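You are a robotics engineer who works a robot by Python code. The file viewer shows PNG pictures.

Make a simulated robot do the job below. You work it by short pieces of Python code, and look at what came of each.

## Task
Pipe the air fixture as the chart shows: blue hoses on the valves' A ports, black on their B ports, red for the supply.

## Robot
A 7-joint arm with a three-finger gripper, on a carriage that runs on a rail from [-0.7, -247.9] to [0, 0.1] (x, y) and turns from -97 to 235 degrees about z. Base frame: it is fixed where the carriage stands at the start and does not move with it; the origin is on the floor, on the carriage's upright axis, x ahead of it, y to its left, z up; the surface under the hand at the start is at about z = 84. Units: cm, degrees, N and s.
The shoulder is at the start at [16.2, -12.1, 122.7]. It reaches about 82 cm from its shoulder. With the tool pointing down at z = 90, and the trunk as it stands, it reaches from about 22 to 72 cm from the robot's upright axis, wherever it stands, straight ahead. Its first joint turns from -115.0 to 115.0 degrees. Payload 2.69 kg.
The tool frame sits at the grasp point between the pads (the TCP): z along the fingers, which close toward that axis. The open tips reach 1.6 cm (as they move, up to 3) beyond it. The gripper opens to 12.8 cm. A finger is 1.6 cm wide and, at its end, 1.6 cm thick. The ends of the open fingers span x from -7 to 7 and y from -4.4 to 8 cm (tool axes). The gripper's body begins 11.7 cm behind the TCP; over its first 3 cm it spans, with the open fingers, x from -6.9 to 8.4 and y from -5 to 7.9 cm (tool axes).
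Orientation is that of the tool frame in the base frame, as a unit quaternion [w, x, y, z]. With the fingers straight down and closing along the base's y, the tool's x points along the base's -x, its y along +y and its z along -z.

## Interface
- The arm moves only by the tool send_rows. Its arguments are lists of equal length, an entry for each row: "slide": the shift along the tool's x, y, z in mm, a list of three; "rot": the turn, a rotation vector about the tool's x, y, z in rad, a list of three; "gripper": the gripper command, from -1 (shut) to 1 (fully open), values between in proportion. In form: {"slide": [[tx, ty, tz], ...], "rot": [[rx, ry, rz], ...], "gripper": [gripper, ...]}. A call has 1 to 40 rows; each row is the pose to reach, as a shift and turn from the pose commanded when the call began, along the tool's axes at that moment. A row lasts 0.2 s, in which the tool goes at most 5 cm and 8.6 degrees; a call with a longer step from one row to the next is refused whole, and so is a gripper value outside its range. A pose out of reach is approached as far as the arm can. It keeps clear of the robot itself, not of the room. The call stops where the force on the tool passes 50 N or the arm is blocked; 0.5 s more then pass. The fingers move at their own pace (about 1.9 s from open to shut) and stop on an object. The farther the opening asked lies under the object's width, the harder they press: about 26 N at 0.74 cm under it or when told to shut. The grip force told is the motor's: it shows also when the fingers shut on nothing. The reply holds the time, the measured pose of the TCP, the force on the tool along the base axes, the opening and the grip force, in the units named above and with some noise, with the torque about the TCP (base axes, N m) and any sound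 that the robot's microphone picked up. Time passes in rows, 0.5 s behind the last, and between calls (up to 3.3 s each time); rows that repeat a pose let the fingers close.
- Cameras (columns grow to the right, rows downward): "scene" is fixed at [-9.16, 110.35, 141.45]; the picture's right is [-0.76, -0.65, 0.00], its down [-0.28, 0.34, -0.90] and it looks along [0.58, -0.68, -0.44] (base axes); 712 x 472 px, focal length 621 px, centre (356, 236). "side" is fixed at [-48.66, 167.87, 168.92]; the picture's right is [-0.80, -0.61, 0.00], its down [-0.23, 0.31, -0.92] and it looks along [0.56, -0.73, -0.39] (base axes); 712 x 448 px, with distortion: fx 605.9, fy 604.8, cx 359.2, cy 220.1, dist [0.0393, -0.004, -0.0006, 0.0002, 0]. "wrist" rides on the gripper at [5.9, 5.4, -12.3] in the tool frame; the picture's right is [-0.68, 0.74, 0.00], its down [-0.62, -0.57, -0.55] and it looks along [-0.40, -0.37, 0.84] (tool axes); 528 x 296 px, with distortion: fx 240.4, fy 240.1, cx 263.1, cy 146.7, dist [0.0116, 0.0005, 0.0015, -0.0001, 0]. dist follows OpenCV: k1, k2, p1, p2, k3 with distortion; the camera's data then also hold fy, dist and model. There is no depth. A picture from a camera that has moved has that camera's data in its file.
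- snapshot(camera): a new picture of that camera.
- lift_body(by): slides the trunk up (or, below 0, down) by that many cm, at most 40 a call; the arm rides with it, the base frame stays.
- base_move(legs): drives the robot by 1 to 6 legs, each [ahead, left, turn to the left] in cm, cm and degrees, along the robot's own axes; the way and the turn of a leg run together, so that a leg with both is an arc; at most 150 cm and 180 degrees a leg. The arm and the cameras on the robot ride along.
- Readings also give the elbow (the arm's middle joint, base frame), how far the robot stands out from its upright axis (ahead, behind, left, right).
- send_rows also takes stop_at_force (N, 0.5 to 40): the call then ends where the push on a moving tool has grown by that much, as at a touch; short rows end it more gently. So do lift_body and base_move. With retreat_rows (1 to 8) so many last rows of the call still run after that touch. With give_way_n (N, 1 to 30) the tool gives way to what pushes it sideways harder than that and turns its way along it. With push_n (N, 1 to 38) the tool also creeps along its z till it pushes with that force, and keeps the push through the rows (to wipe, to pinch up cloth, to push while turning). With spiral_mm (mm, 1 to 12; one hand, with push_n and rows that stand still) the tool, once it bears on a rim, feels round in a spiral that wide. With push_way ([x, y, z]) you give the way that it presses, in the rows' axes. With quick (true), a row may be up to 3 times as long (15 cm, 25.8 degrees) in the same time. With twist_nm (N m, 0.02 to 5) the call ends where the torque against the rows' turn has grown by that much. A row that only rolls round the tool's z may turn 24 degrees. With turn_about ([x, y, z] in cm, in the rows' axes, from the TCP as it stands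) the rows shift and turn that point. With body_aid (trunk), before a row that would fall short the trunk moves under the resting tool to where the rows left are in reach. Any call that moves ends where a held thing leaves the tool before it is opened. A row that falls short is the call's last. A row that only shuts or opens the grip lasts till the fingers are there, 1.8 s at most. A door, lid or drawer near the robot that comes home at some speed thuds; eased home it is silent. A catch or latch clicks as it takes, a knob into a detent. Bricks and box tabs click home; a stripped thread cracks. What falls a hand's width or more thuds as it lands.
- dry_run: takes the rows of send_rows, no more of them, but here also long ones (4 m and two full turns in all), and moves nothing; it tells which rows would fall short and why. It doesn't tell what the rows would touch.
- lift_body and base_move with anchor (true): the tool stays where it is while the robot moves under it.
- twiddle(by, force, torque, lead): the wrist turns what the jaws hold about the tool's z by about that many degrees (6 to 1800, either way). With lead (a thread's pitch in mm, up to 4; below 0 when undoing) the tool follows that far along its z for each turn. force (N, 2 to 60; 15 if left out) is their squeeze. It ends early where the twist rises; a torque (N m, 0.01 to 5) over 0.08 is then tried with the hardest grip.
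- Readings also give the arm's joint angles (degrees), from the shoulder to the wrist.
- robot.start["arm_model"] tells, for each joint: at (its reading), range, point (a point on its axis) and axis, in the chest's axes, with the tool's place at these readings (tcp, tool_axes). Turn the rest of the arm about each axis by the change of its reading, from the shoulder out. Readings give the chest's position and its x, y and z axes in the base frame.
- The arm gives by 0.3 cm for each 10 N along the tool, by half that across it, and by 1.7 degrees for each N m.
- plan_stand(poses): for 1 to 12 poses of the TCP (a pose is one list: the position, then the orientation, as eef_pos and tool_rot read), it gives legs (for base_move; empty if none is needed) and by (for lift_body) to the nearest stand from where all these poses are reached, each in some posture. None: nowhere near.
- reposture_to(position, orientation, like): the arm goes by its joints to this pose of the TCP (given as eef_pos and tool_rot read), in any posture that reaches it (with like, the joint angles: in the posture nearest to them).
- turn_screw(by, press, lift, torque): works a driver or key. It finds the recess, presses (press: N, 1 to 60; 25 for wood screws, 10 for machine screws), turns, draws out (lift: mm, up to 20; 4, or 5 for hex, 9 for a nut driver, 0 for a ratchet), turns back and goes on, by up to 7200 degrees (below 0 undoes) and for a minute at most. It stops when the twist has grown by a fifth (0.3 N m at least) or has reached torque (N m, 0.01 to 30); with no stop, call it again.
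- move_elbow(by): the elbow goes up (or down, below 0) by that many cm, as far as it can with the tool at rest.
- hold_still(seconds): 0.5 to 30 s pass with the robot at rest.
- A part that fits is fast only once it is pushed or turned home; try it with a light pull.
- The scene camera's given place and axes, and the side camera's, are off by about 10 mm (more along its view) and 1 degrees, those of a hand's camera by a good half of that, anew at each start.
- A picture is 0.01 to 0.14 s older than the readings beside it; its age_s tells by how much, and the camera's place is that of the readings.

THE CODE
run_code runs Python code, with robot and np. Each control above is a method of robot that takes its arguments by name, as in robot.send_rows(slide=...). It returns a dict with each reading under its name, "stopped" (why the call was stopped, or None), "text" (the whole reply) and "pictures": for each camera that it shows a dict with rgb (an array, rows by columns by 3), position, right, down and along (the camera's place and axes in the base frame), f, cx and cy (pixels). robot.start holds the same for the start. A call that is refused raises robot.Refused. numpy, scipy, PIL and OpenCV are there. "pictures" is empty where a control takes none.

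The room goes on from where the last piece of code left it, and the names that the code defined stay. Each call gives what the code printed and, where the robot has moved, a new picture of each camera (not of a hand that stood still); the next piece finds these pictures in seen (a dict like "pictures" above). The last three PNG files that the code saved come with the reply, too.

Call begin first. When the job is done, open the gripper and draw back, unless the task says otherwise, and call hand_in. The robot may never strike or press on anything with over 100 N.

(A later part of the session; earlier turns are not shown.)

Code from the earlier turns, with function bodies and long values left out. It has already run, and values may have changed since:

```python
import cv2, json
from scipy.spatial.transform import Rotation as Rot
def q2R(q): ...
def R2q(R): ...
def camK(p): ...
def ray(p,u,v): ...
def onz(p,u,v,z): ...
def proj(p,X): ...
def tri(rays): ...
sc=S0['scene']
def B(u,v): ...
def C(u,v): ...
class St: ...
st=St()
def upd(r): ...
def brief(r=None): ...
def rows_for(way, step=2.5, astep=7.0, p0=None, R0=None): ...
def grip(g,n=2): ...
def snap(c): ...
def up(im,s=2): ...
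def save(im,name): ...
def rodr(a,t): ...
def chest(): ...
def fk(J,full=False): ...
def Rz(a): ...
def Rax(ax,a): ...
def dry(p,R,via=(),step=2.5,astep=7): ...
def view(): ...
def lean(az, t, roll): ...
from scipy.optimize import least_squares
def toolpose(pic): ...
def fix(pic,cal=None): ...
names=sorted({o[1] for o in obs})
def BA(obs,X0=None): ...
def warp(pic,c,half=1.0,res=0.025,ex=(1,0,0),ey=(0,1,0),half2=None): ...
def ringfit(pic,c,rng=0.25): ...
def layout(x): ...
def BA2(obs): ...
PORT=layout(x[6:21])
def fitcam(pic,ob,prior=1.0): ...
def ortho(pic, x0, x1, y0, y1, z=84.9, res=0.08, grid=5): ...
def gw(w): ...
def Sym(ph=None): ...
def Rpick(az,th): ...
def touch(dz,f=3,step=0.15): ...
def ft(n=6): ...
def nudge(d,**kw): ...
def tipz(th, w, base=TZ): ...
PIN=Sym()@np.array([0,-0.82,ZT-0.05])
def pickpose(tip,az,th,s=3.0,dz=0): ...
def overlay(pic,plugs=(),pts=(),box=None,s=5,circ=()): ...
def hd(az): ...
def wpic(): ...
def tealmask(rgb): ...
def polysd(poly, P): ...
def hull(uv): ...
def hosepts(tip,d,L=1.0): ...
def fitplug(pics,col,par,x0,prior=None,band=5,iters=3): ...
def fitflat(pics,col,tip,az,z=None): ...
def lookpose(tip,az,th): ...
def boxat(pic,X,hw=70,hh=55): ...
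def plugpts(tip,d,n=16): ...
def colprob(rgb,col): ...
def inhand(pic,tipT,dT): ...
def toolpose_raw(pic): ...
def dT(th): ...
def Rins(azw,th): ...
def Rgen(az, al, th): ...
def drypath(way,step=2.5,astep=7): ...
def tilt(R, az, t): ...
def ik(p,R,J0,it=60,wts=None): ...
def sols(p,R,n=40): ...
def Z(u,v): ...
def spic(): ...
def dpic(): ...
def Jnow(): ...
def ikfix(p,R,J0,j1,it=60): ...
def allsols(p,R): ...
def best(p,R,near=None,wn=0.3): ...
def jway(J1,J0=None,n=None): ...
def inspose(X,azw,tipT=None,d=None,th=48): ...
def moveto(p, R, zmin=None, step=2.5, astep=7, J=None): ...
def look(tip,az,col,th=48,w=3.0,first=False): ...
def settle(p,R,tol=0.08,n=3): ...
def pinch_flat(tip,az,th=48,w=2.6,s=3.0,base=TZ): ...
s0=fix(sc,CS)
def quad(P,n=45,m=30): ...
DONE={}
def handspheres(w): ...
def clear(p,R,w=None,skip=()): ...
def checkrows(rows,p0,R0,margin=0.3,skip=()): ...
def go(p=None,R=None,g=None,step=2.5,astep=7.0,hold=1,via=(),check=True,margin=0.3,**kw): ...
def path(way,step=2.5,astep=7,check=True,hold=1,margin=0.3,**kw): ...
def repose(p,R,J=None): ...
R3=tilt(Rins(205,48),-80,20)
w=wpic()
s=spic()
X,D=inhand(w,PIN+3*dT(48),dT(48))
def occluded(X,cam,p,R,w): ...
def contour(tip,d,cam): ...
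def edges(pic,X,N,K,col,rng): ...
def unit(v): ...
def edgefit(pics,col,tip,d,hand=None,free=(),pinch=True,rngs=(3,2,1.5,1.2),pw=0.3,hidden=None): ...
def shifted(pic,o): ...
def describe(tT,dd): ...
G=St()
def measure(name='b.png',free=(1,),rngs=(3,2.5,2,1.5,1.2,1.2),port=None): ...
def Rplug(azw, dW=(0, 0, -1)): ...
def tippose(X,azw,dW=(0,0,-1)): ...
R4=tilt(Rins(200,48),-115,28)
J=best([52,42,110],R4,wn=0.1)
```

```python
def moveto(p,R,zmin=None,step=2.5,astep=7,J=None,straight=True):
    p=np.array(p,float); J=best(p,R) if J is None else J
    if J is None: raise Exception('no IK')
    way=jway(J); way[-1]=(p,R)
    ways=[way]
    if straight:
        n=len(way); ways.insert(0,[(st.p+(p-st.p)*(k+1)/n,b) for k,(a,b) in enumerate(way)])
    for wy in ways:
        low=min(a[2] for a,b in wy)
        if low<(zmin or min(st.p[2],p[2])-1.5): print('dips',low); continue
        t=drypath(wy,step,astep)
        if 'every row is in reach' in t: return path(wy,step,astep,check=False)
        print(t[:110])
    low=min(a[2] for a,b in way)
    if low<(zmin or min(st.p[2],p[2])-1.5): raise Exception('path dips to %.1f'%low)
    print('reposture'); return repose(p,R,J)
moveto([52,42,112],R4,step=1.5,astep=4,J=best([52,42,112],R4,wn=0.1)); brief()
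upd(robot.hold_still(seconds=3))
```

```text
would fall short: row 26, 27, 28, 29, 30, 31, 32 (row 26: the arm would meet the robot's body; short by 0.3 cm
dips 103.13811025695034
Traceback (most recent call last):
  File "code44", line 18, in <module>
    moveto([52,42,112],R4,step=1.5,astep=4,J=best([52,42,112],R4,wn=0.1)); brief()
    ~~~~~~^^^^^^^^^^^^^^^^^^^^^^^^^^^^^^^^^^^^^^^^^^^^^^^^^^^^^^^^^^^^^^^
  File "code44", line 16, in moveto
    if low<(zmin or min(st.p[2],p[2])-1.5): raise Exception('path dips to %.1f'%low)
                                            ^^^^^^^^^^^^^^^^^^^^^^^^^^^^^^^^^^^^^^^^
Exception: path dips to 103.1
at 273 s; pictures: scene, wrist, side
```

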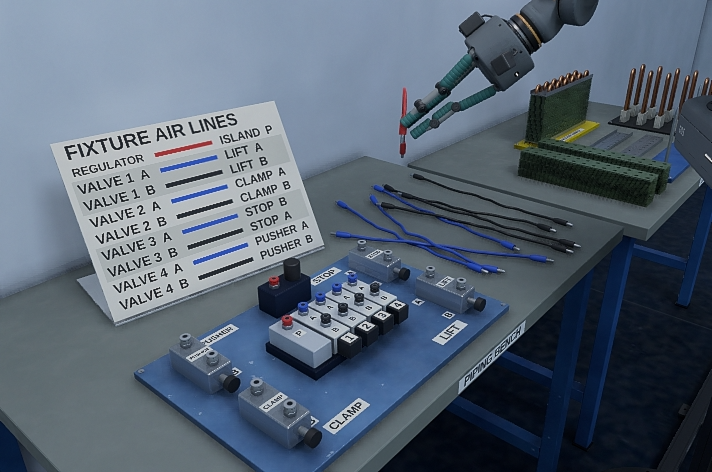

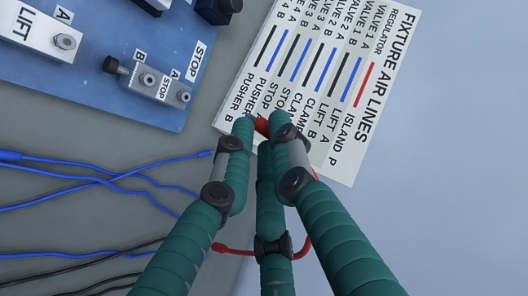

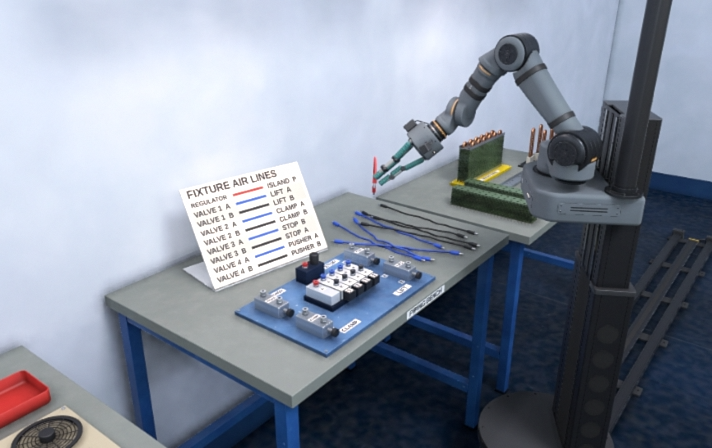

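```python
upd(robot.hold_still(seconds=8))
tipW,dW=measure()
for azw in (195,205,215):
    ph,Rh=tippose(PORT['REG']+[0,0,2.5],azw)
    print(azw,ph,clear(*tippose(PORT['REG']-[0,0,1.45],azw))[:3],drypath([([54,44,110],st.R),([55,48,103],st.R),(ph,Rh)]))
```

```text
th 42.6 yaw 1.1 tip(sym) [0.06 1.43 4.83]  s 3.06  cross z 2.77 x 0.00 scene off [-0.25  0.15] tip [ 49.94  30.45 109.79] d [-0.13  0.28 -0.95]
195 [55.84 51.56 98.09] [(0.45, 'REG'), (0.47, 'knob'), (0.72, 'reg')] every row is in reach
205 [55.99 51.14 98.09] [(0.45, 'REG'), (0.5, 'knob'), (0.72, 'reg')] every row is in reach
215 [56.21 50.74 98.09] [(0.45, 'REG'), (0.56, 'knob'), (0.72, 'reg')] every row is in reach
at 286 s; pictures: scene, wrist, side, b.png
```

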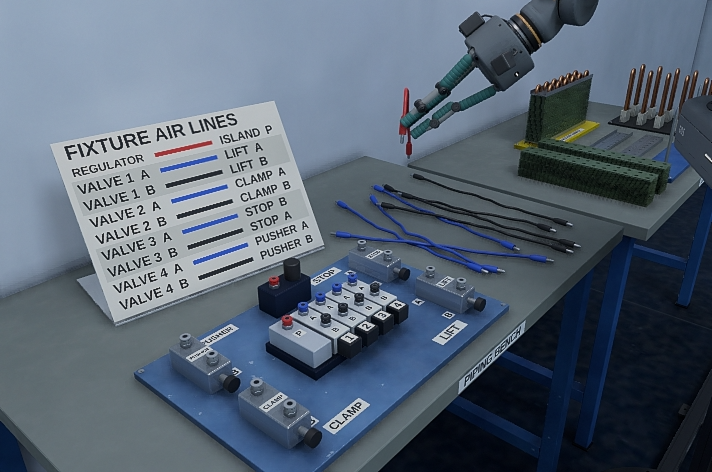

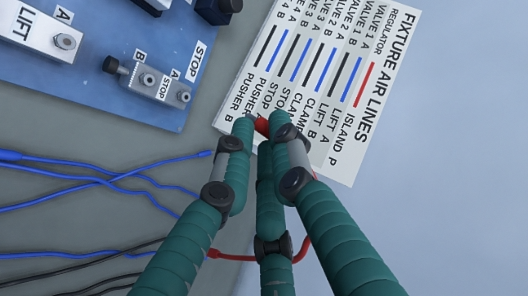

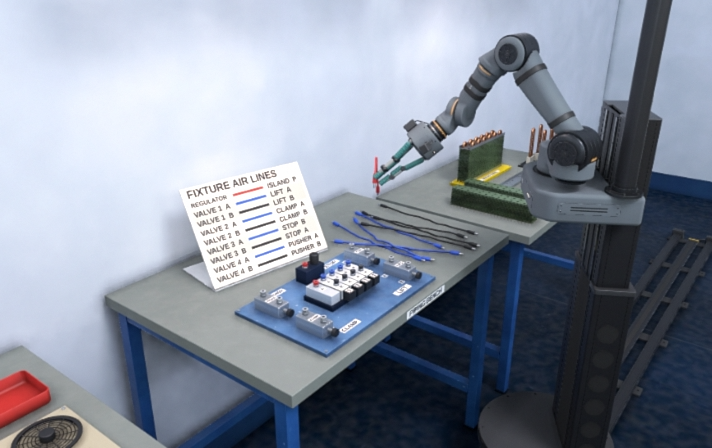

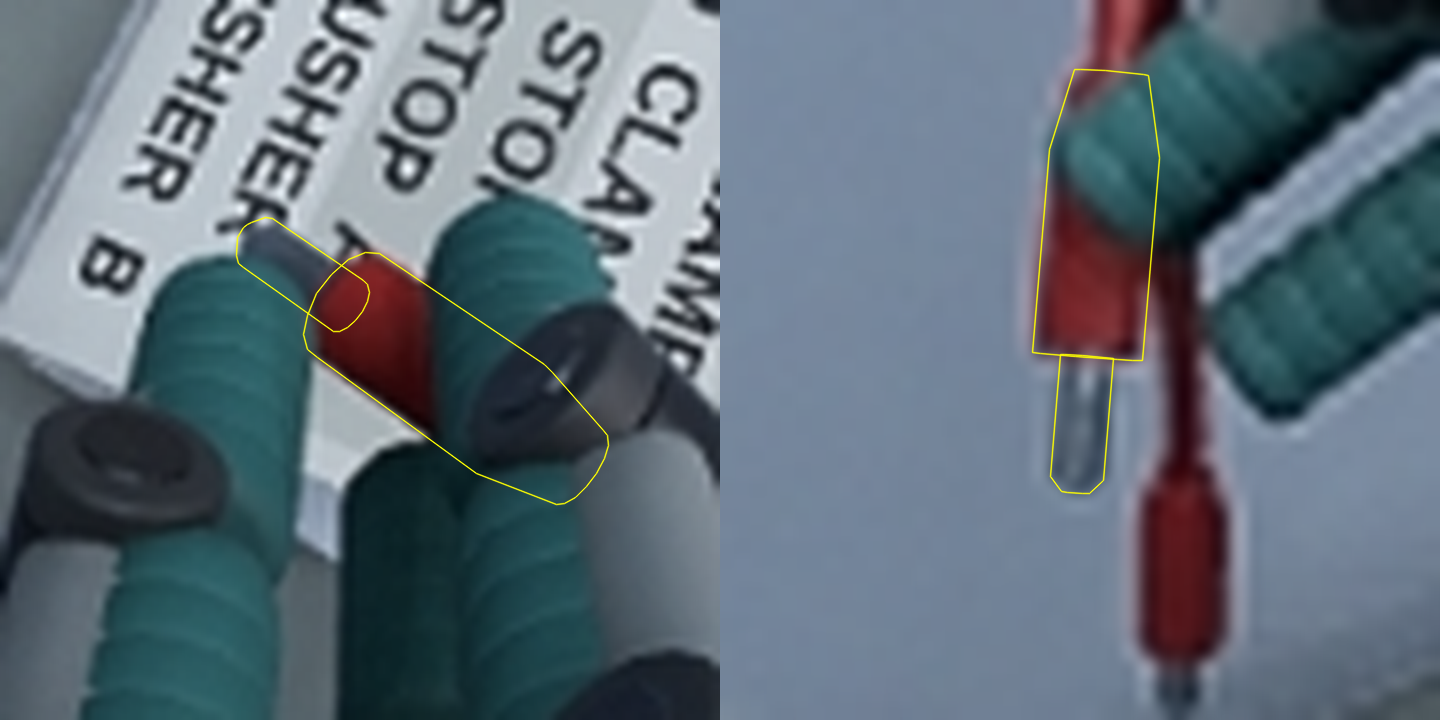

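```python
ph,Rh=tippose(PORT['REG']+[0,0,1.5],208)
path([([51,42,108],st.R),([51,43,100],st.R),([54,48,99],tilt(Rh,-80,8)),(ph,Rh)],step=1.2,astep=3); brief()
upd(robot.hold_still(seconds=1))
measure(port='REG')
save(up(G.s['rgb'][150:330,240:480],5),'a.png')
```

```text
pos [56.06 51.07 97.12] z [ 0.65  0.34 -0.68] x [-0.76  0.19 -0.63] F [0.6, 0.4, -0.9] T [-0.02, -0.01, 0.02] w 1.6 ff 25.8 stop None J [-96.7, 95.5, 80.8, 46.5, 156.2, -7.0, -118.9]
th 43.3 yaw 2.0 tip(sym) [0.11 1.38 4.88]  s 3.03  cross z 2.80 x -0.00 scene off [0.21 1.14] tip [58.51 52.34 92.97] d [ 0.02 -0.01 -1.  ]
at 297 s; pictures: scene, wrist, side, b.png, a.png
```

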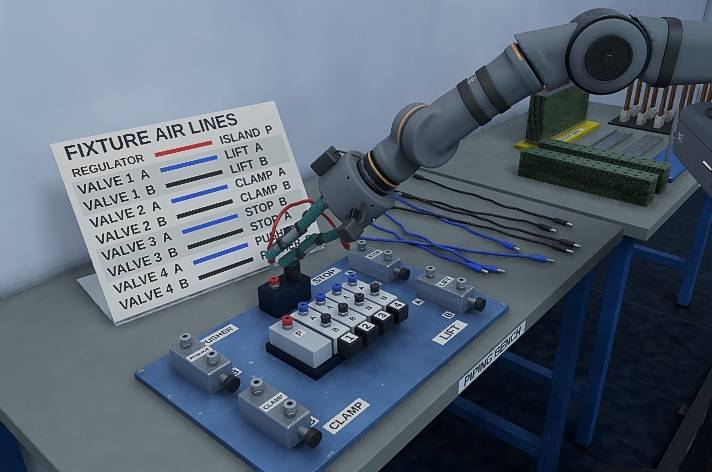

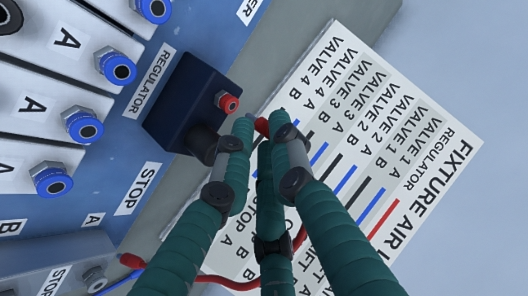

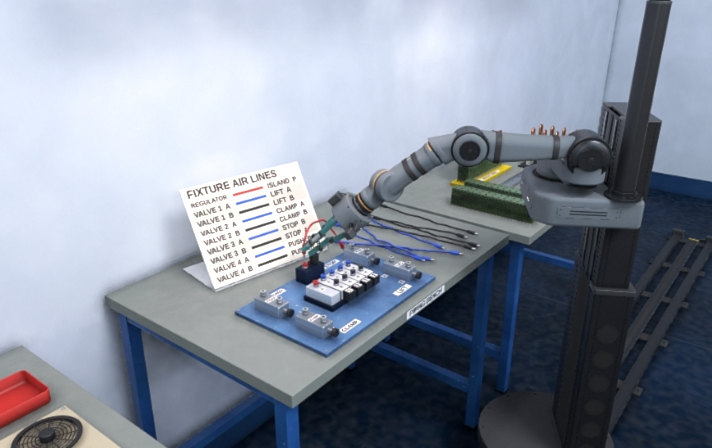

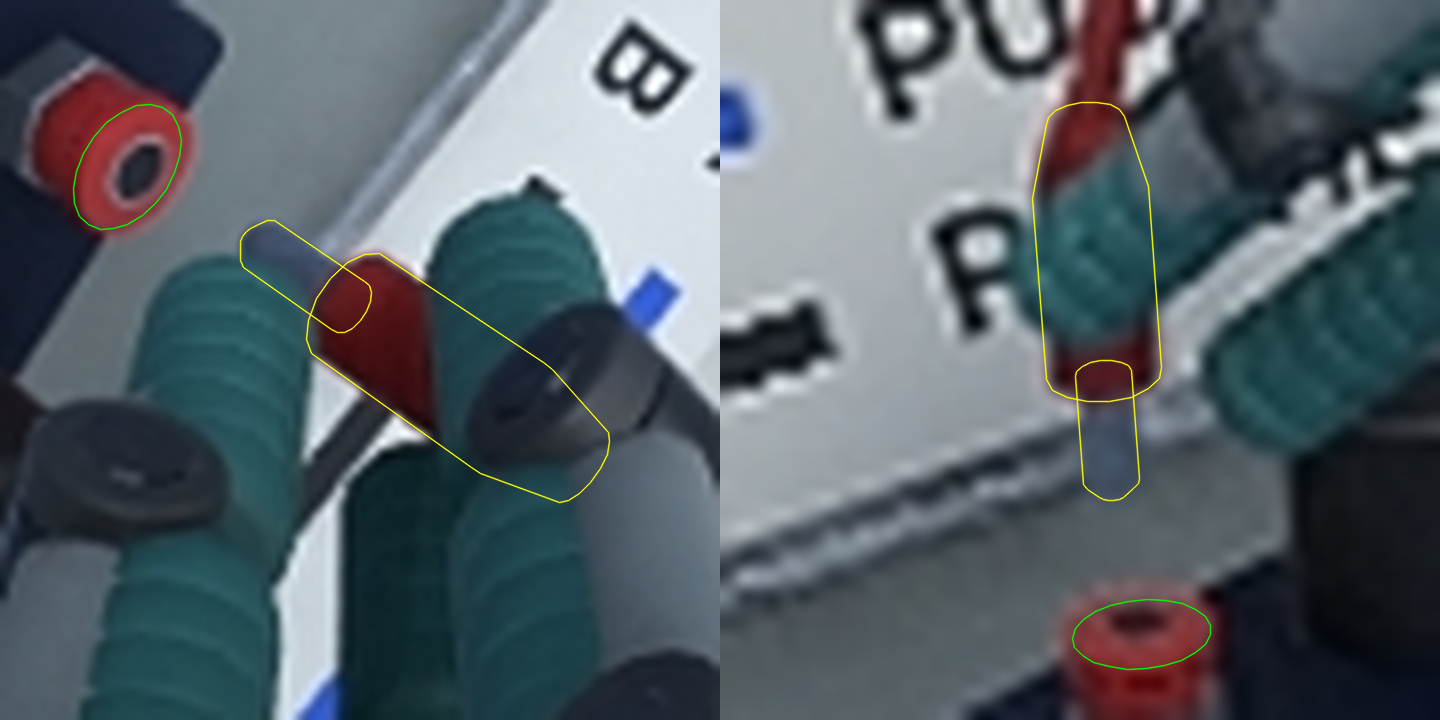

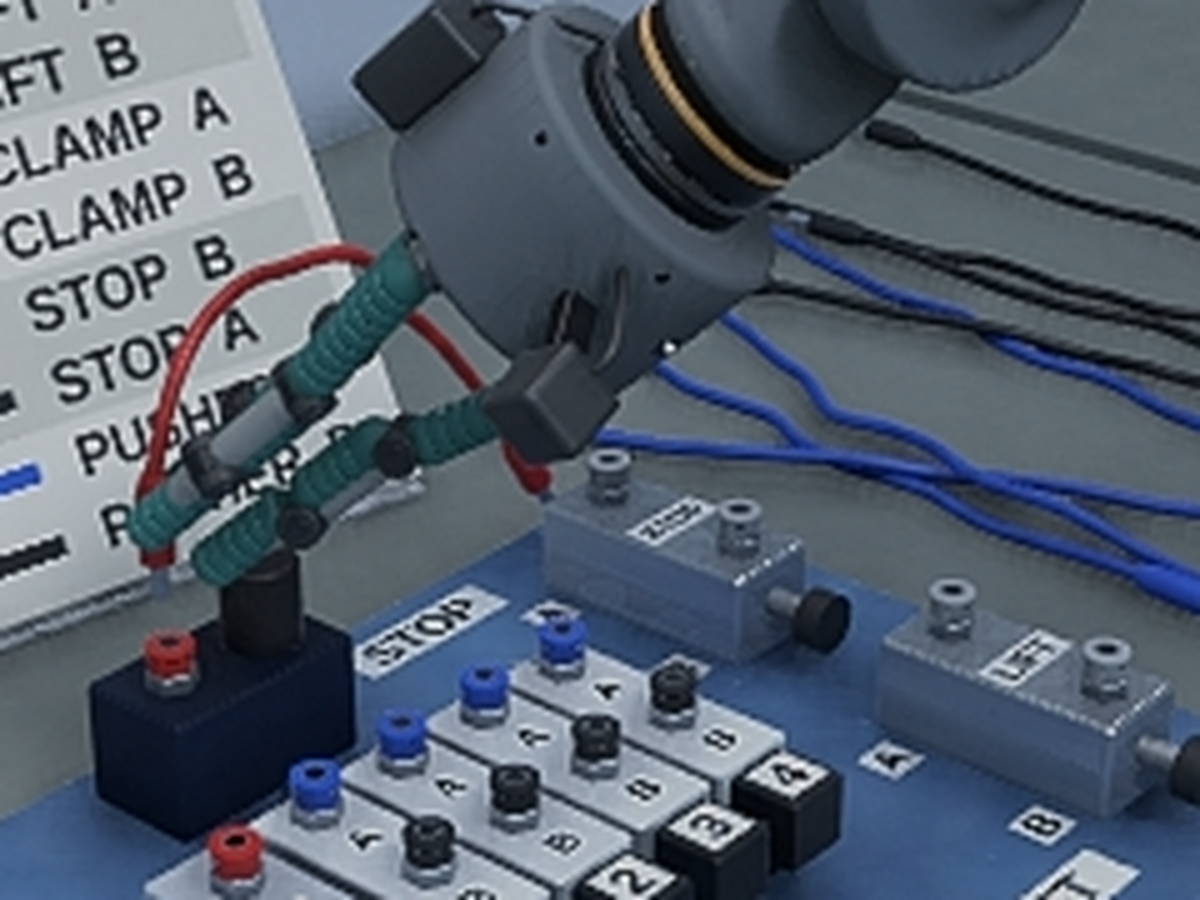

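```python
pu=ph+[-2,-2,8]
go(pu,Rh,step=1.5); brief()
J=best(pu,Rh,wn=0.0);print(J)
way=jway(J);print(np.array([p-pu for p,R in way])[::3])
repose(pu,Rh,J); brief()
# per-port offsets of the scene camera
SOFF={}
for n in names:
    c,sv,W=ringfit(s0,PORT[n],0.15); SOFF[n]=proj(s0,c)[0]-proj(s0,PORT[n])[0]
print({n:np.round(v,1).tolist() for n,v in SOFF.items()})
```

```text
pos [ 53.91  48.96 105.33] z [ 0.65  0.35 -0.68] x [-0.76  0.19 -0.62] F [0.1, -0.1, -0.5] T [0.02, 0.01, 0.03] w 1.6 ff 26.2 stop None J [-100.3, 99.9, 65.3, 64.6, 145.3, -4.1, -109.9]
[-75.    74.    54.03  93.19  14.38 -17.15  28.5 ]
[[-0.27 -0.49 -0.21]
 [-0.29 -1.83 -1.08]
 [ 0.12 -2.83 -1.23]
 [ 0.67 -3.05 -0.86]
 [ 0.93 -2.29 -0.33]
 [ 0.42 -0.67 -0.01]]
pos [ 54.    48.94 104.95] z [ 0.65  0.35 -0.68] x [-0.75  0.19 -0.63] F [0.6, -0.2, 0.4] T [0.01, -0.04, -0.03] w 1.6 ff 26.0 stop None J [-97.8, 97.5, 66.2, 67.2, 67.9, -2.6, -33.2]
{'A1': [-0.2, 0.4], 'A2': [-0.2, 0.3], 'A3': [-0.2, 0.2], 'A4': [-0.0, 0.2], 'B1': [-0.2, 0.4], 'B2': [-0.1, 0.4], 'B3': [-0.0, 0.4], 'B4': [-0.1, 0.4], 'CA': [-0.2, 0.6], 'CB': [-0.3, 0.6], 'LA': [-0.0, 0.2], 'LB': [-0.1, 0.2], 'P': [-0.1, 0.3], 'REG': [-0.1, 0.3], 'SA': [-0.0, 0.3], 'SB': [-0.1, 0.3], 'UA': [-0.1, 0.6], 'UB': [-0.2, 0.6]}
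at 307 s; pictures: scene, wrist, side
```

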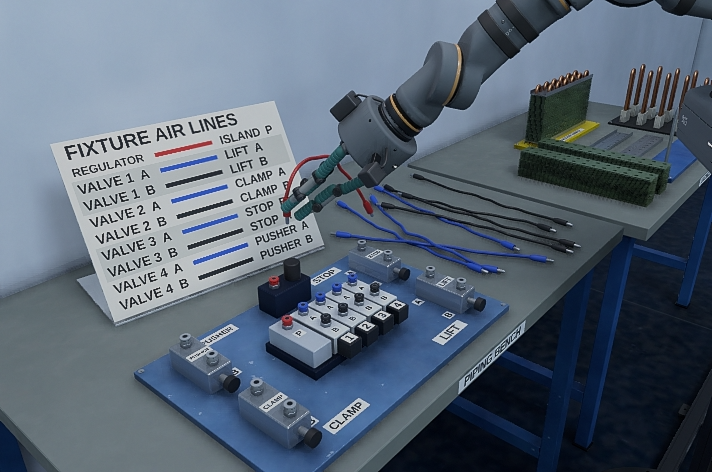

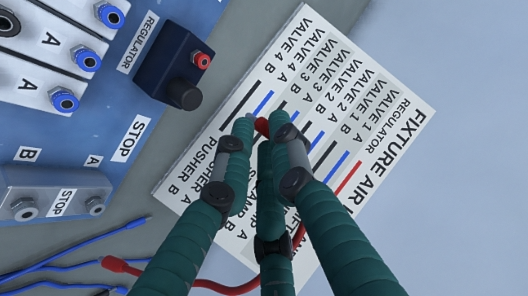

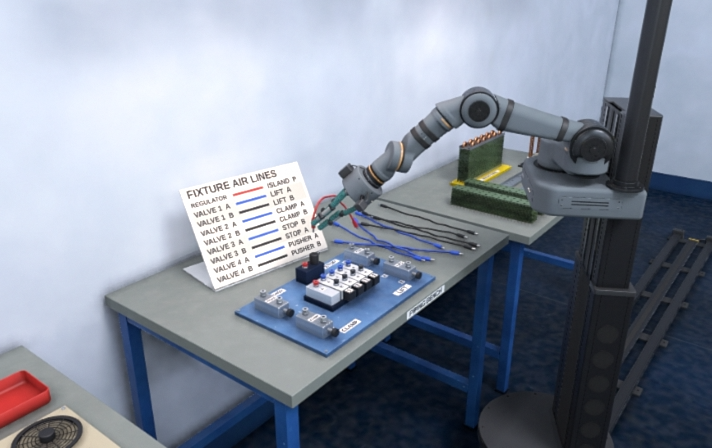

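```python
S=allsols(pu,Rh)
for J in S:
    if abs(J[4])<100: print(J)
J=min(S,key=lambda J:abs(J[0]+15)+abs(J[4])/3);print(J)
way=jway(J);print(np.array([p-pu for p,R in way])[::3])
```

```text
[-75.    74.21  56.16  92.64  13.36 -18.9   30.3 ]
[-60.    56.71  51.81 104.97  17.51 -28.27  33.25]
[-45.    37.21  48.95 113.99  24.02 -35.67  34.85]
[-30.    15.89  47.45 119.22  32.05 -40.42  35.39]
[-15.    -6.39  47.2  120.17  41.22 -42.    33.82]
[  0.   -28.27  48.15 116.74  51.43 -40.76  28.7 ]
[ 15.   -48.61  50.4  109.28  63.09 -38.    19.13]
[ 30.   -66.95  54.1   98.33  76.8  -35.2    5.01]
[ 45.   -83.41  59.37  84.14  93.23 -33.57 -13.36]
[ 60.   -98.33  66.64  65.96 -84.77  34.49 126.96]
[  75.   -112.08   78.48   38.2   -64.07   41.59   97.46]
[-15.    -6.39  47.2  120.17  41.22 -42.    33.82]
[[-0.15  0.97 -0.79]
 [ 0.2   2.89 -1.75]
 [ 0.89  3.1  -1.6 ]
 [ 0.9   1.74 -0.76]]
at 307 s; pictures: none, as the robot has not moved
```

```python
J=min(S,key=lambda J:abs(J[0]-0)+abs(J[4])/3);print(J)
r=repose(pu,Rh,J); brief(); print(r['chest position'])
```

```text
[  0.   -28.27  48.15 116.74  51.43 -40.76  28.7 ]
pos [ 53.97  49.01 105.11] z [ 0.65  0.35 -0.68] x [-0.76  0.19 -0.63] F [0.1, -0.3, 0.2] T [0.04, 0.02, 0.02] w 1.6 ff 26.0 stop None J [-1.9, -25.7, 48.1, 117.4, 50.2, -41.2, 29.9]
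[-0.07, -0.07, 129.1]
at 314 s; pictures: scene, wrist, side
```

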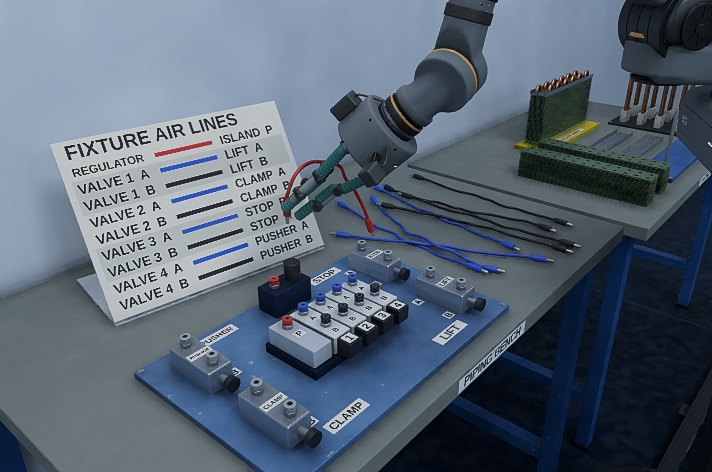

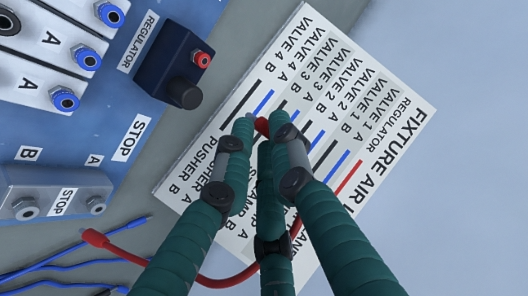

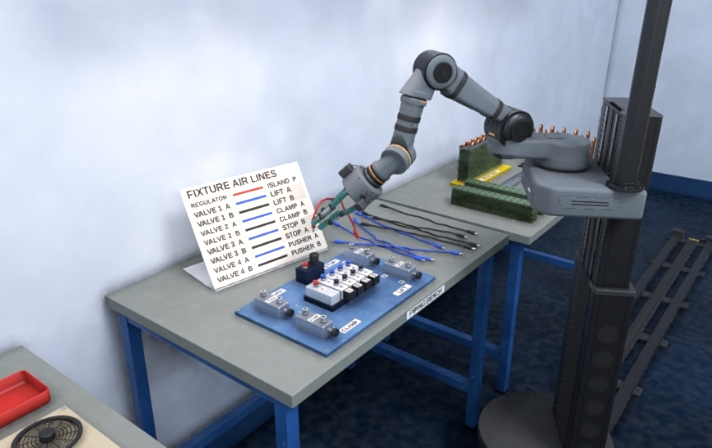

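```python
CS,rr=fitcam(sc,[(PORT[n],proj(s0,PORT[n])[0]+SOFF[n]) for n in names],prior=0.2); s0=fix(sc,CS); print(np.abs(rr).max())
def armerr(w,hand,port=None,show=False):
    # shift of the true camera from its told place, from the free ports in view
    ob=[]
    for n in names:
        if n in DONE: continue
        X=PORT[n]
        if (X-w['position'])@w['along']<4 or np.linalg.norm(X-w['position'])>26: continue
        uv=proj(w,X)[0]
        if not(12<uv[0]<516 and 12<uv[1]<284): continue
        if occluded(X+np.array([[0,0,0],[.4,0,0],[-.4,0,0],[0,.4,0],[0,-.4,0]]),w['position'],*hand).any(): continue
        c,sv,W=ringfit(w,X,0.3)
        if show: print(n,c-X,round(sv,2))
        if sv<0.17: ob.append((n,proj(w,c)[0]))
    def f(t):
        q=dict(w);q['position']=w['position']+t
        return np.concatenate([(proj(q,PORT[n])[0]-uv)*(2 if n==port else 1) for n,uv in ob]+[t*2.5])
    t=least_squares(f,np.zeros(3),loss='soft_l1',f_scale=0.4).x
    return t,[n for n,uv in ob]
def measure(name='b.png',free=(1,),rngs=(3,2.5,2,1.5,1.2,1.2),port=None,fixerr=True,fit=True):
    w=wpic();s=spic();p,R=toolpose_raw(w);hand=(p,R,st.r['width'])
    t=np.zeros(3);used=[]
    if port and fixerr:
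        t,used=armerr(w,hand,port); w['position']=w['position']+t; hand=(p+t,R,hand[2])
    if fit:
        tip,d,offs=edgefit([w,s],G.col,p+t+R@G.tip,R@G.d,hand,free=free,rngs=rngs)
        G.tip=R.T@(tip-p-t);G.d=R.T@d
    else: tip,d,offs=p+t+R@G.tip,R@G.d,np.zeros((2,2))
    G.w=w;G.s=s;G.t=t;G.p=p;G.R=R
    print(describe(G.tip,G.d),'| scene off',offs[1],'| arm err',t,used,'| d',d,'| tip',tip if port is None else tip-PORT[port])
    cc=[] if port is None else [PORT[port]]
    save(np.hstack([overlay(w,[(tip,d)],box=(215,85,305,175),s=8,circ=cc),overlay(s,[(tip,d)],box=boxat(s,tip-1.3*d,24,24),s=15,circ=cc)]),name)
    return tip,d
ph,Rh=tippose(PORT['REG']+[0,0,1.2],208)
path([([60,50,105],Rh),([60,50.5,100],Rh),(ph+[0,0,1],Rh),(ph,Rh)],step=1.0,astep=3); brief()
upd(robot.hold_still(seconds=1))
tip,d=measure(port='REG')
```

```text
0.1272231367163954
pos [56.11 51.01 96.79] z [ 0.65  0.34 -0.68] x [-0.76  0.2  -0.62] F [0.1, 0.5, 0.0] T [0.03, 0.01, 0.0] w 1.6 ff 25.4 stop None J [-2.2, -24.1, 65.3, 102.7, 47.1, -43.0, 34.0]
th 43.7 yaw 1.2 tip(sym) [0.06 1.38 4.91]  s 3.04  cross z 2.81 x 0.00 | scene off [-0.16 -0.  ] | arm err [ 0.07 -0.02  0.07] ['A1', 'A2', 'A3', 'A4', 'REG'] | d [ 0.01  0.02 -1.  ] | tip [0.1  0.1  1.15]
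at 323 s; pictures: scene, wrist, side, b.png
```

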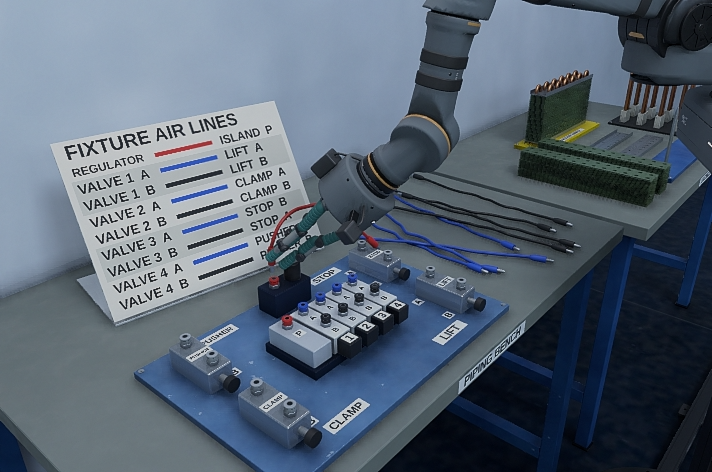

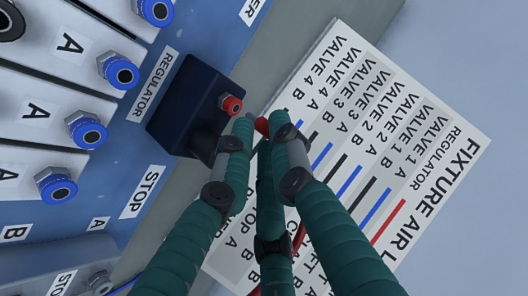

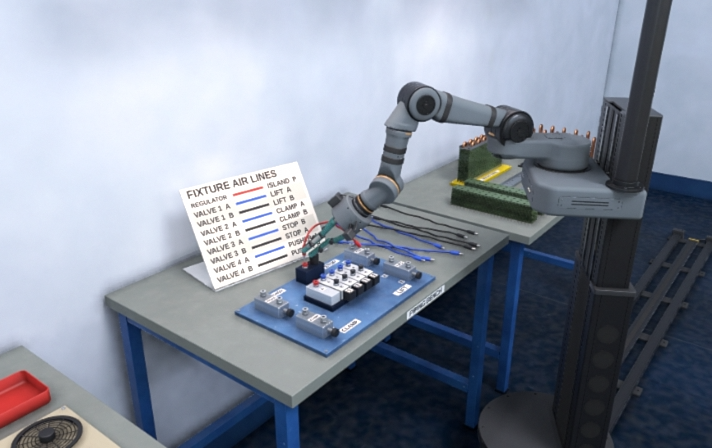

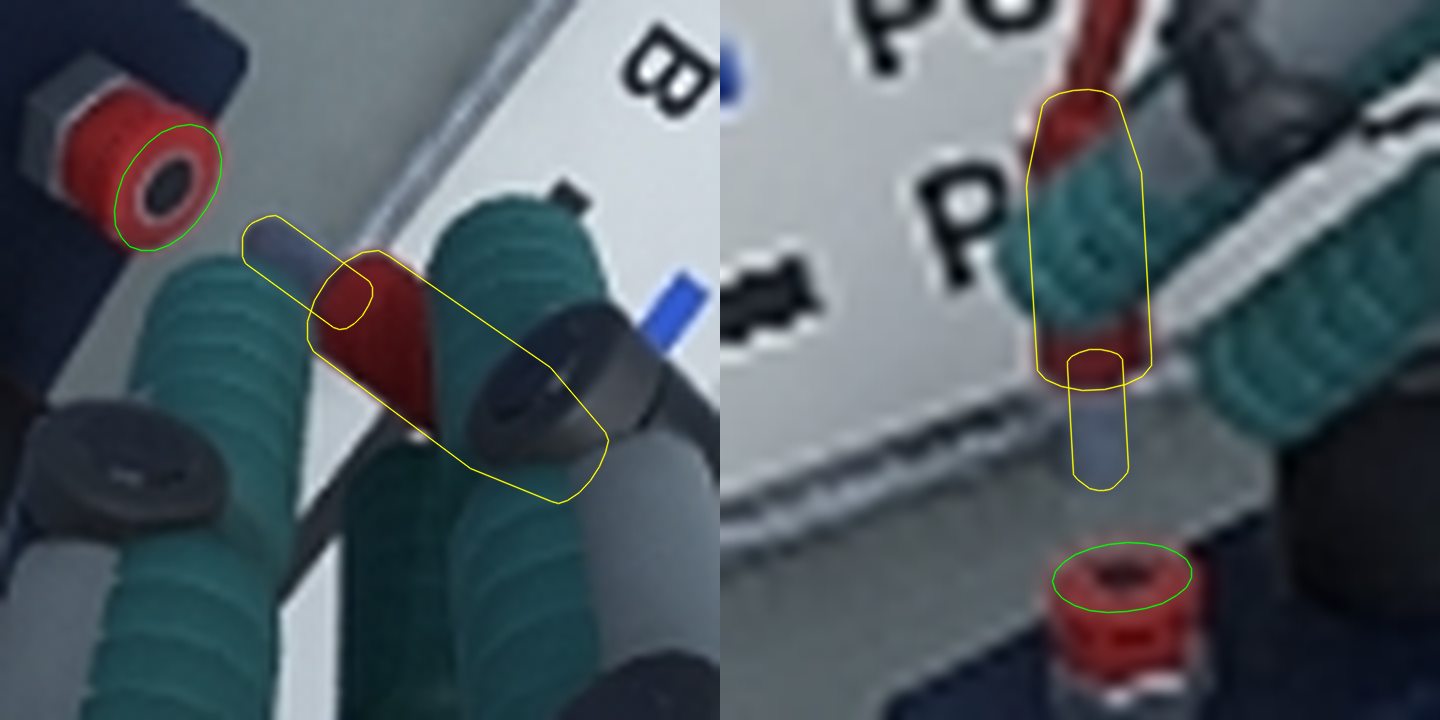

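```python
def rel(dp,rot=None,n=4,hold=2,**kw):
    # relative move from the commanded pose; rot: world rotation vector about the plug's tip
    dp=np.array(dp,float); R=st.R; sl=[];ro=[]
    for k in range(1,n+1):
        t=k/n; rv=np.zeros(3) if rot is None else np.array(rot)*t
        Q=Rot.from_rotvec(rv).as_matrix(); arm=R@G.tip
        sl.append((R.T@(dp*t+arm-Q@arm)*10).tolist()); ro.append((R.T@rv).tolist())
    sl+=[sl[-1]]*hold; ro+=[ro[-1]]*hold
    return upd(robot.send_rows(slide=sl,rot=ro,gripper=[st.g]*len(sl),**kw))
def align(port,h,tip,d):
    rv=np.cross(d,[0,0,-1.]); rv=rv if np.linalg.norm(rv)>0.025 else None
    return rel(PORT[port]+[0,0,h]-tip,rv,n=5,hold=3)
def tipnow(port): return st.p+G.t+st.R@G.tip-PORT[port]
align('REG',0.35,tip,d); tip,d=measure(port='REG',name='a.png')
e=PORT['REG']-tip
r=rel([e[0],e[1],-0.2],n=2,hold=1); print(tipnow('REG'))
r=rel([0,0,-1.8],n=18,hold=0,stop_at_force=6); print(r['text']); print(tipnow('REG'))
measure(port='REG',fit=False,fixerr=True)
```

```text
th 41.3 yaw -0.5 tip(sym) [-0.02  1.44  4.78]  s 3.01  cross z 2.79 x 0.00 | scene off [-0.28  0.15] | arm err [-0.07 -0.01 -0.02] ['A1', 'A2', 'A3', 'A4'] | d [-0.04  0.02 -1.  ] | tip [-0.11  0.01  0.36]
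[-0.11 -0.1   0.19]
time_s: 333.0
eef_pos: [56.15, 50.89, 95.53]
tool_rot: [0.347, 0.035, 0.915, 0.201]
wrist_force: [-0.6, -0.2, 3.0]
torque: [0.02, -0.05, -0.03]
width: 1.6
finger_force: 25.6
joint angles: [-2.0, -24.3, 67.8, 101.3, 46.6, -44.2, 35.4]
elbow: [33.73, 34.43, 136.76]
joints allow a turn about the tool's z of: [240.0, -210.0]
trunk travel left (down, up): [-90.8, 8.2]
robot x, y, heading: [-0.28, -0.15, 30.7]
stands out: [77.7, 147.5, 26.1, 237.4]
chest position: [-0.09, -0.13, 129.1]
chest axes: [[0.8616, 0.5075, 0.0005], [-0.5075, 0.8616, 0.0001], [-0.0003, -0.0003, 1.0]]
stopped in row 8: the force on the tool changed by as much as was asked; the commanded pose now lies on the row's line, as far along as the tool got
[-0.07 -0.08 -0.06]
th 41.3 yaw -0.5 tip(sym) [-0.02  1.44  4.78]  s 3.01  cross z 2.79 x 0.00 | scene off [0. 0.] | arm err [ 0.14 -0.04  0.07] ['A1', 'A2', 'A3', 'A4'] | d [-0.04  0.02 -1.  ] | tip [ 0.01  0.01 -0.08]
at 333 s; pictures: scene, wrist, side, a.png, b.png
```

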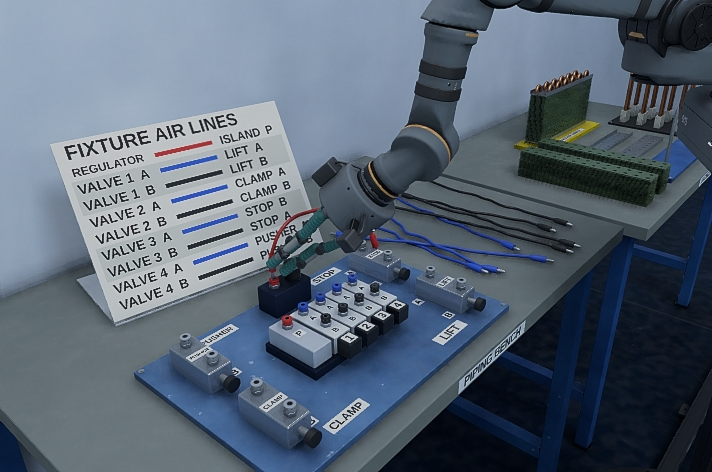

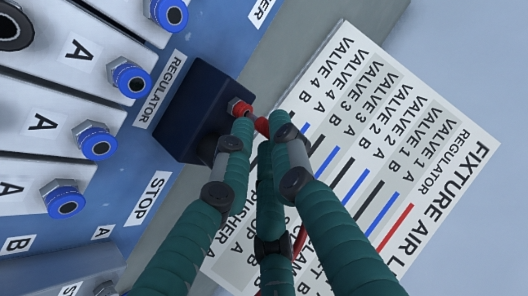

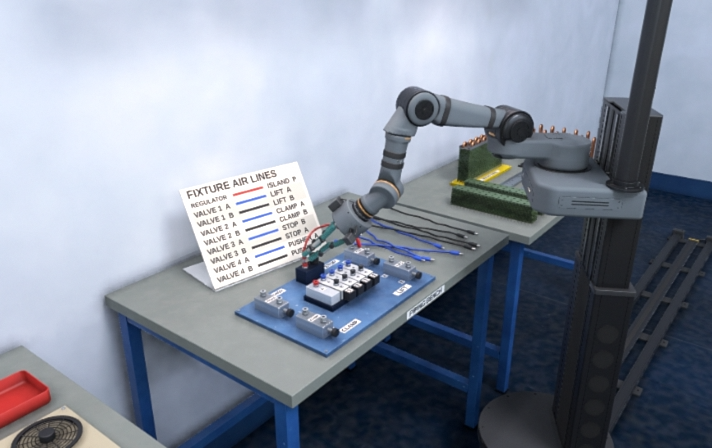

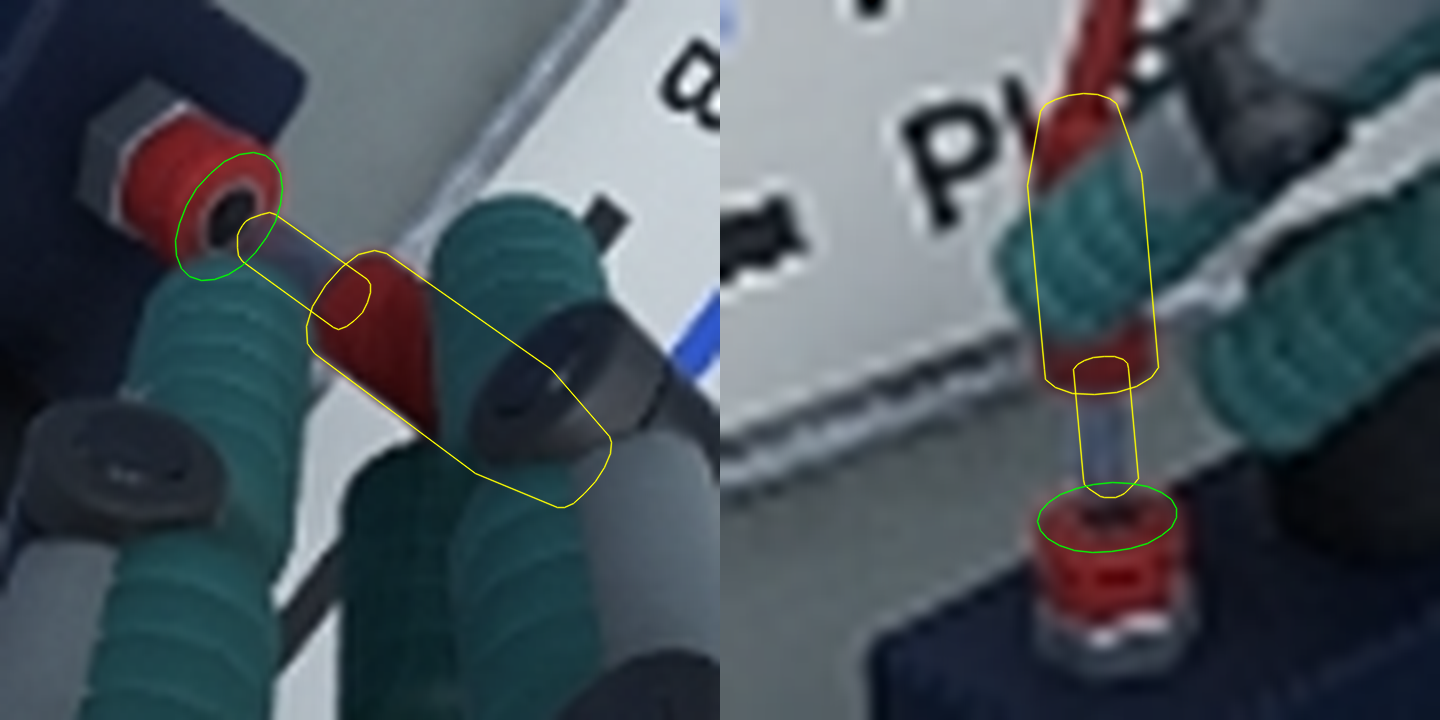

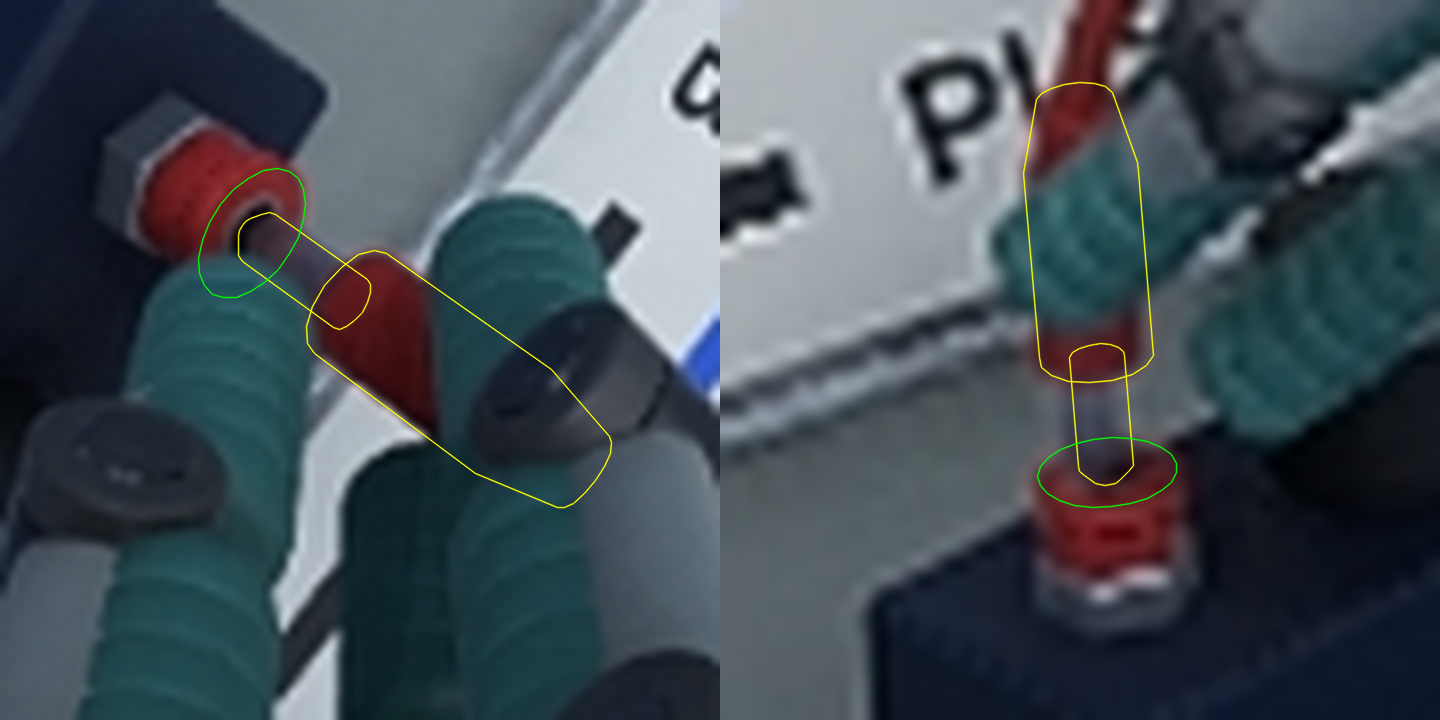

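```python
def down(): return (st.R.T@np.array([0,0,-1.])).tolist()
def spiral(push=6,mm=2,n=5):
    return upd(robot.send_rows(slide=[[0,0,0]]*n,rot=[[0,0,0]]*n,gripper=[st.g]*n,push_n=push,push_way=down(),spiral_mm=mm))
r=spiral(); print(r['text']); print(tipnow('REG'))
measure(port='REG',fit=False)
```

```text
time_s: 349.6
eef_pos: [56.12, 50.96, 95.14]
tool_rot: [0.338, -0.002, 0.915, 0.219]
wrist_force: [-1.7, -2.7, 6.6]
mean force: [-0.81, -0.9, 5.74]
torque: [0.02, -0.13, -0.05]
width: 1.6
finger_force: 25.9
joint angles: [1.0, -26.2, 68.5, 101.8, 38.8, -44.8, 38.3]
elbow: [34.53, 33.77, 136.25]
joints allow a turn about the tool's z of: [250.0, -210.0]
the tool went since the first touch: [-0.01, 0.01, -0.39]
trunk travel left (down, up): [-90.8, 8.2]
robot x, y, heading: [-0.28, -0.15, 30.7]
stands out: [77.6, 147.5, 25.1, 237.4]
chest position: [-0.07, -0.39, 129.19]
chest axes: [[0.8616, 0.5075, 0.0008], [-0.5075, 0.8616, 0.0013], [-0.0001, -0.0015, 1.0]]
[-0.01  0.18 -0.36]
th 41.3 yaw -0.5 tip(sym) [-0.02  1.44  4.78]  s 3.01  cross z 2.79 x 0.00 | scene off [0. 0.] | arm err [-0.08 -0.03  0.05] ['A1', 'A2', 'A3', 'A4'] | d [-0.04  0.02 -1.  ] | tip [-0.14  0.24 -0.46]
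at 350 s; pictures: scene, wrist, side, b.png
```

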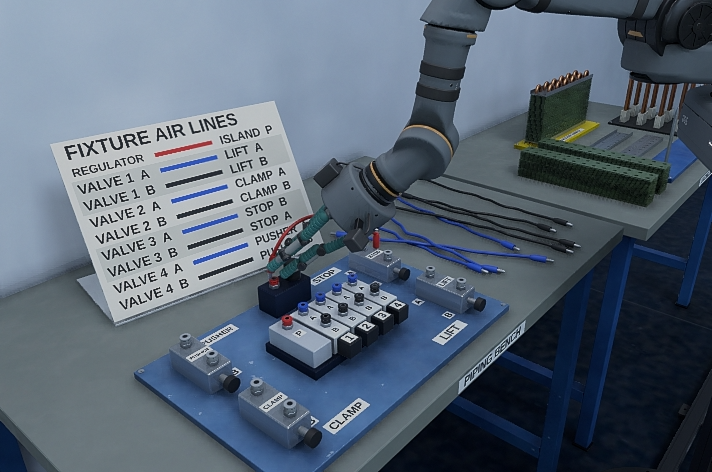

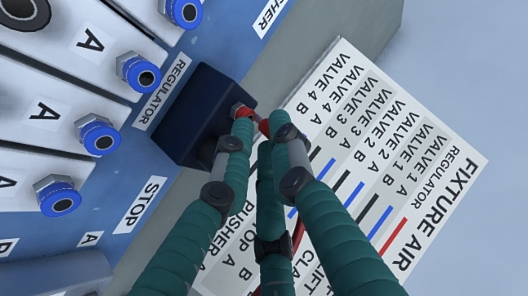

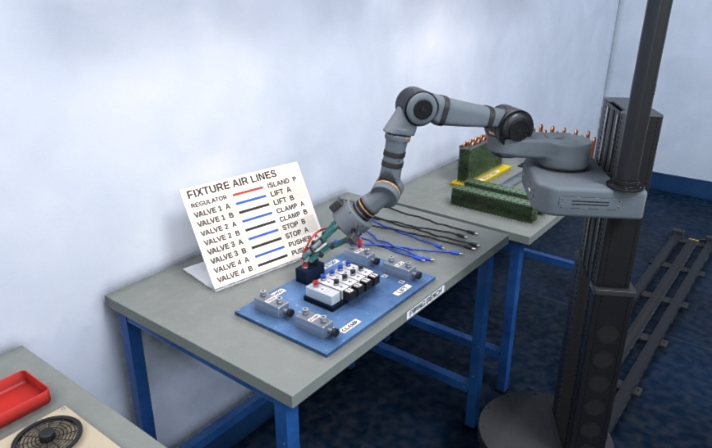

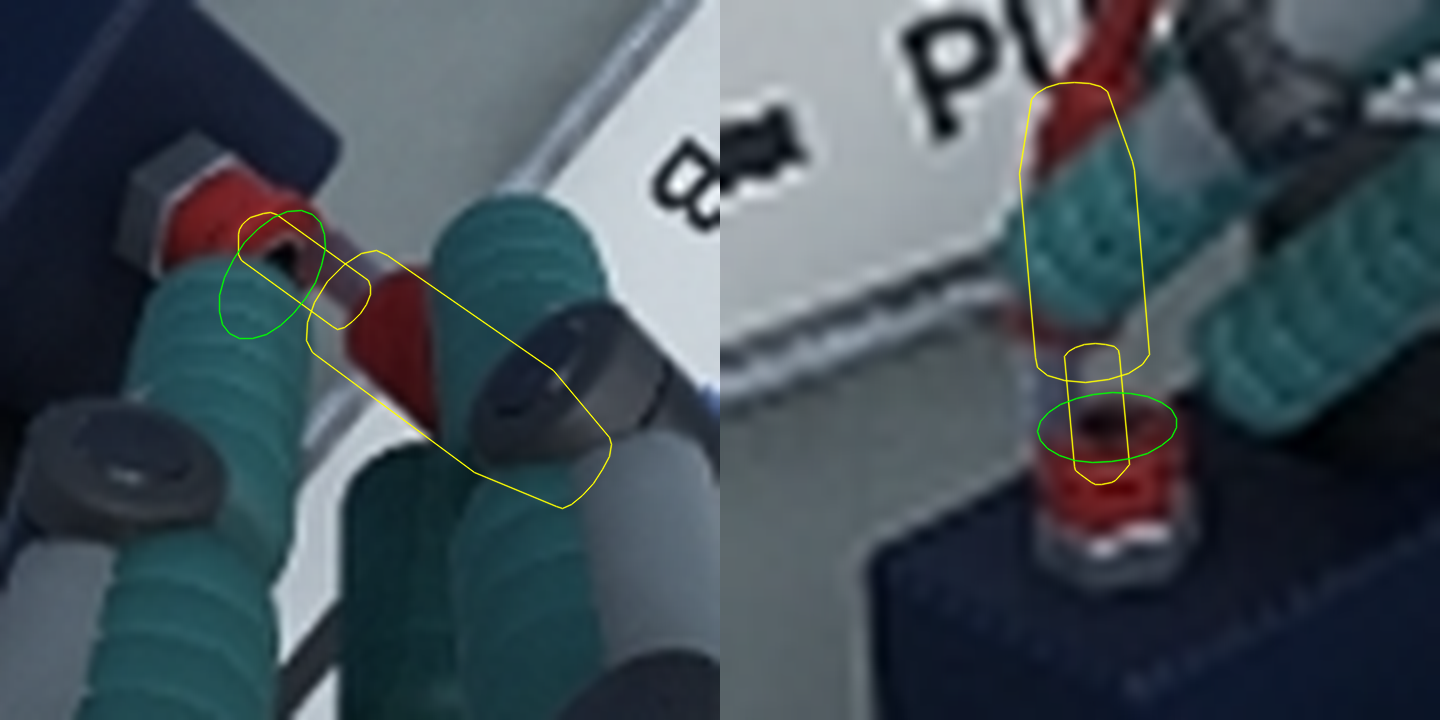

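```python
rel([0,0,1.3],n=5,hold=3); brief()
G.d=dT(54); G.tip=Sym()@np.array([0,-0.82,2.8])+2.55*G.d
tip,d=measure(port='REG',rngs=(4,3,2.5,2,1.5,1.2,1.2))
```

```text
pos [56.12 51.07 96.23] z [ 0.62  0.39 -0.68] x [-0.77  0.15 -0.62] F [0.4, -0.2, 0.5] T [0.01, 0.0, -0.03] w 1.6 ff 26.0 stop None J [0.4, -25.6, 66.3, 102.7, 40.0, -43.1, 36.4]
th 54.1 yaw 0.8 tip(sym) [0.03 0.74 4.98]  s 2.65  cross z 2.83 x -0.00 | scene off [ 0.07 -0.09] | arm err [0.04 0.02 0.03] ['A2', 'A3', 'A4'] | d [ 0.15  0.11 -0.98] | tip [0.48 0.58 0.9 ]
at 352 s; pictures: scene, wrist, side, b.png
```

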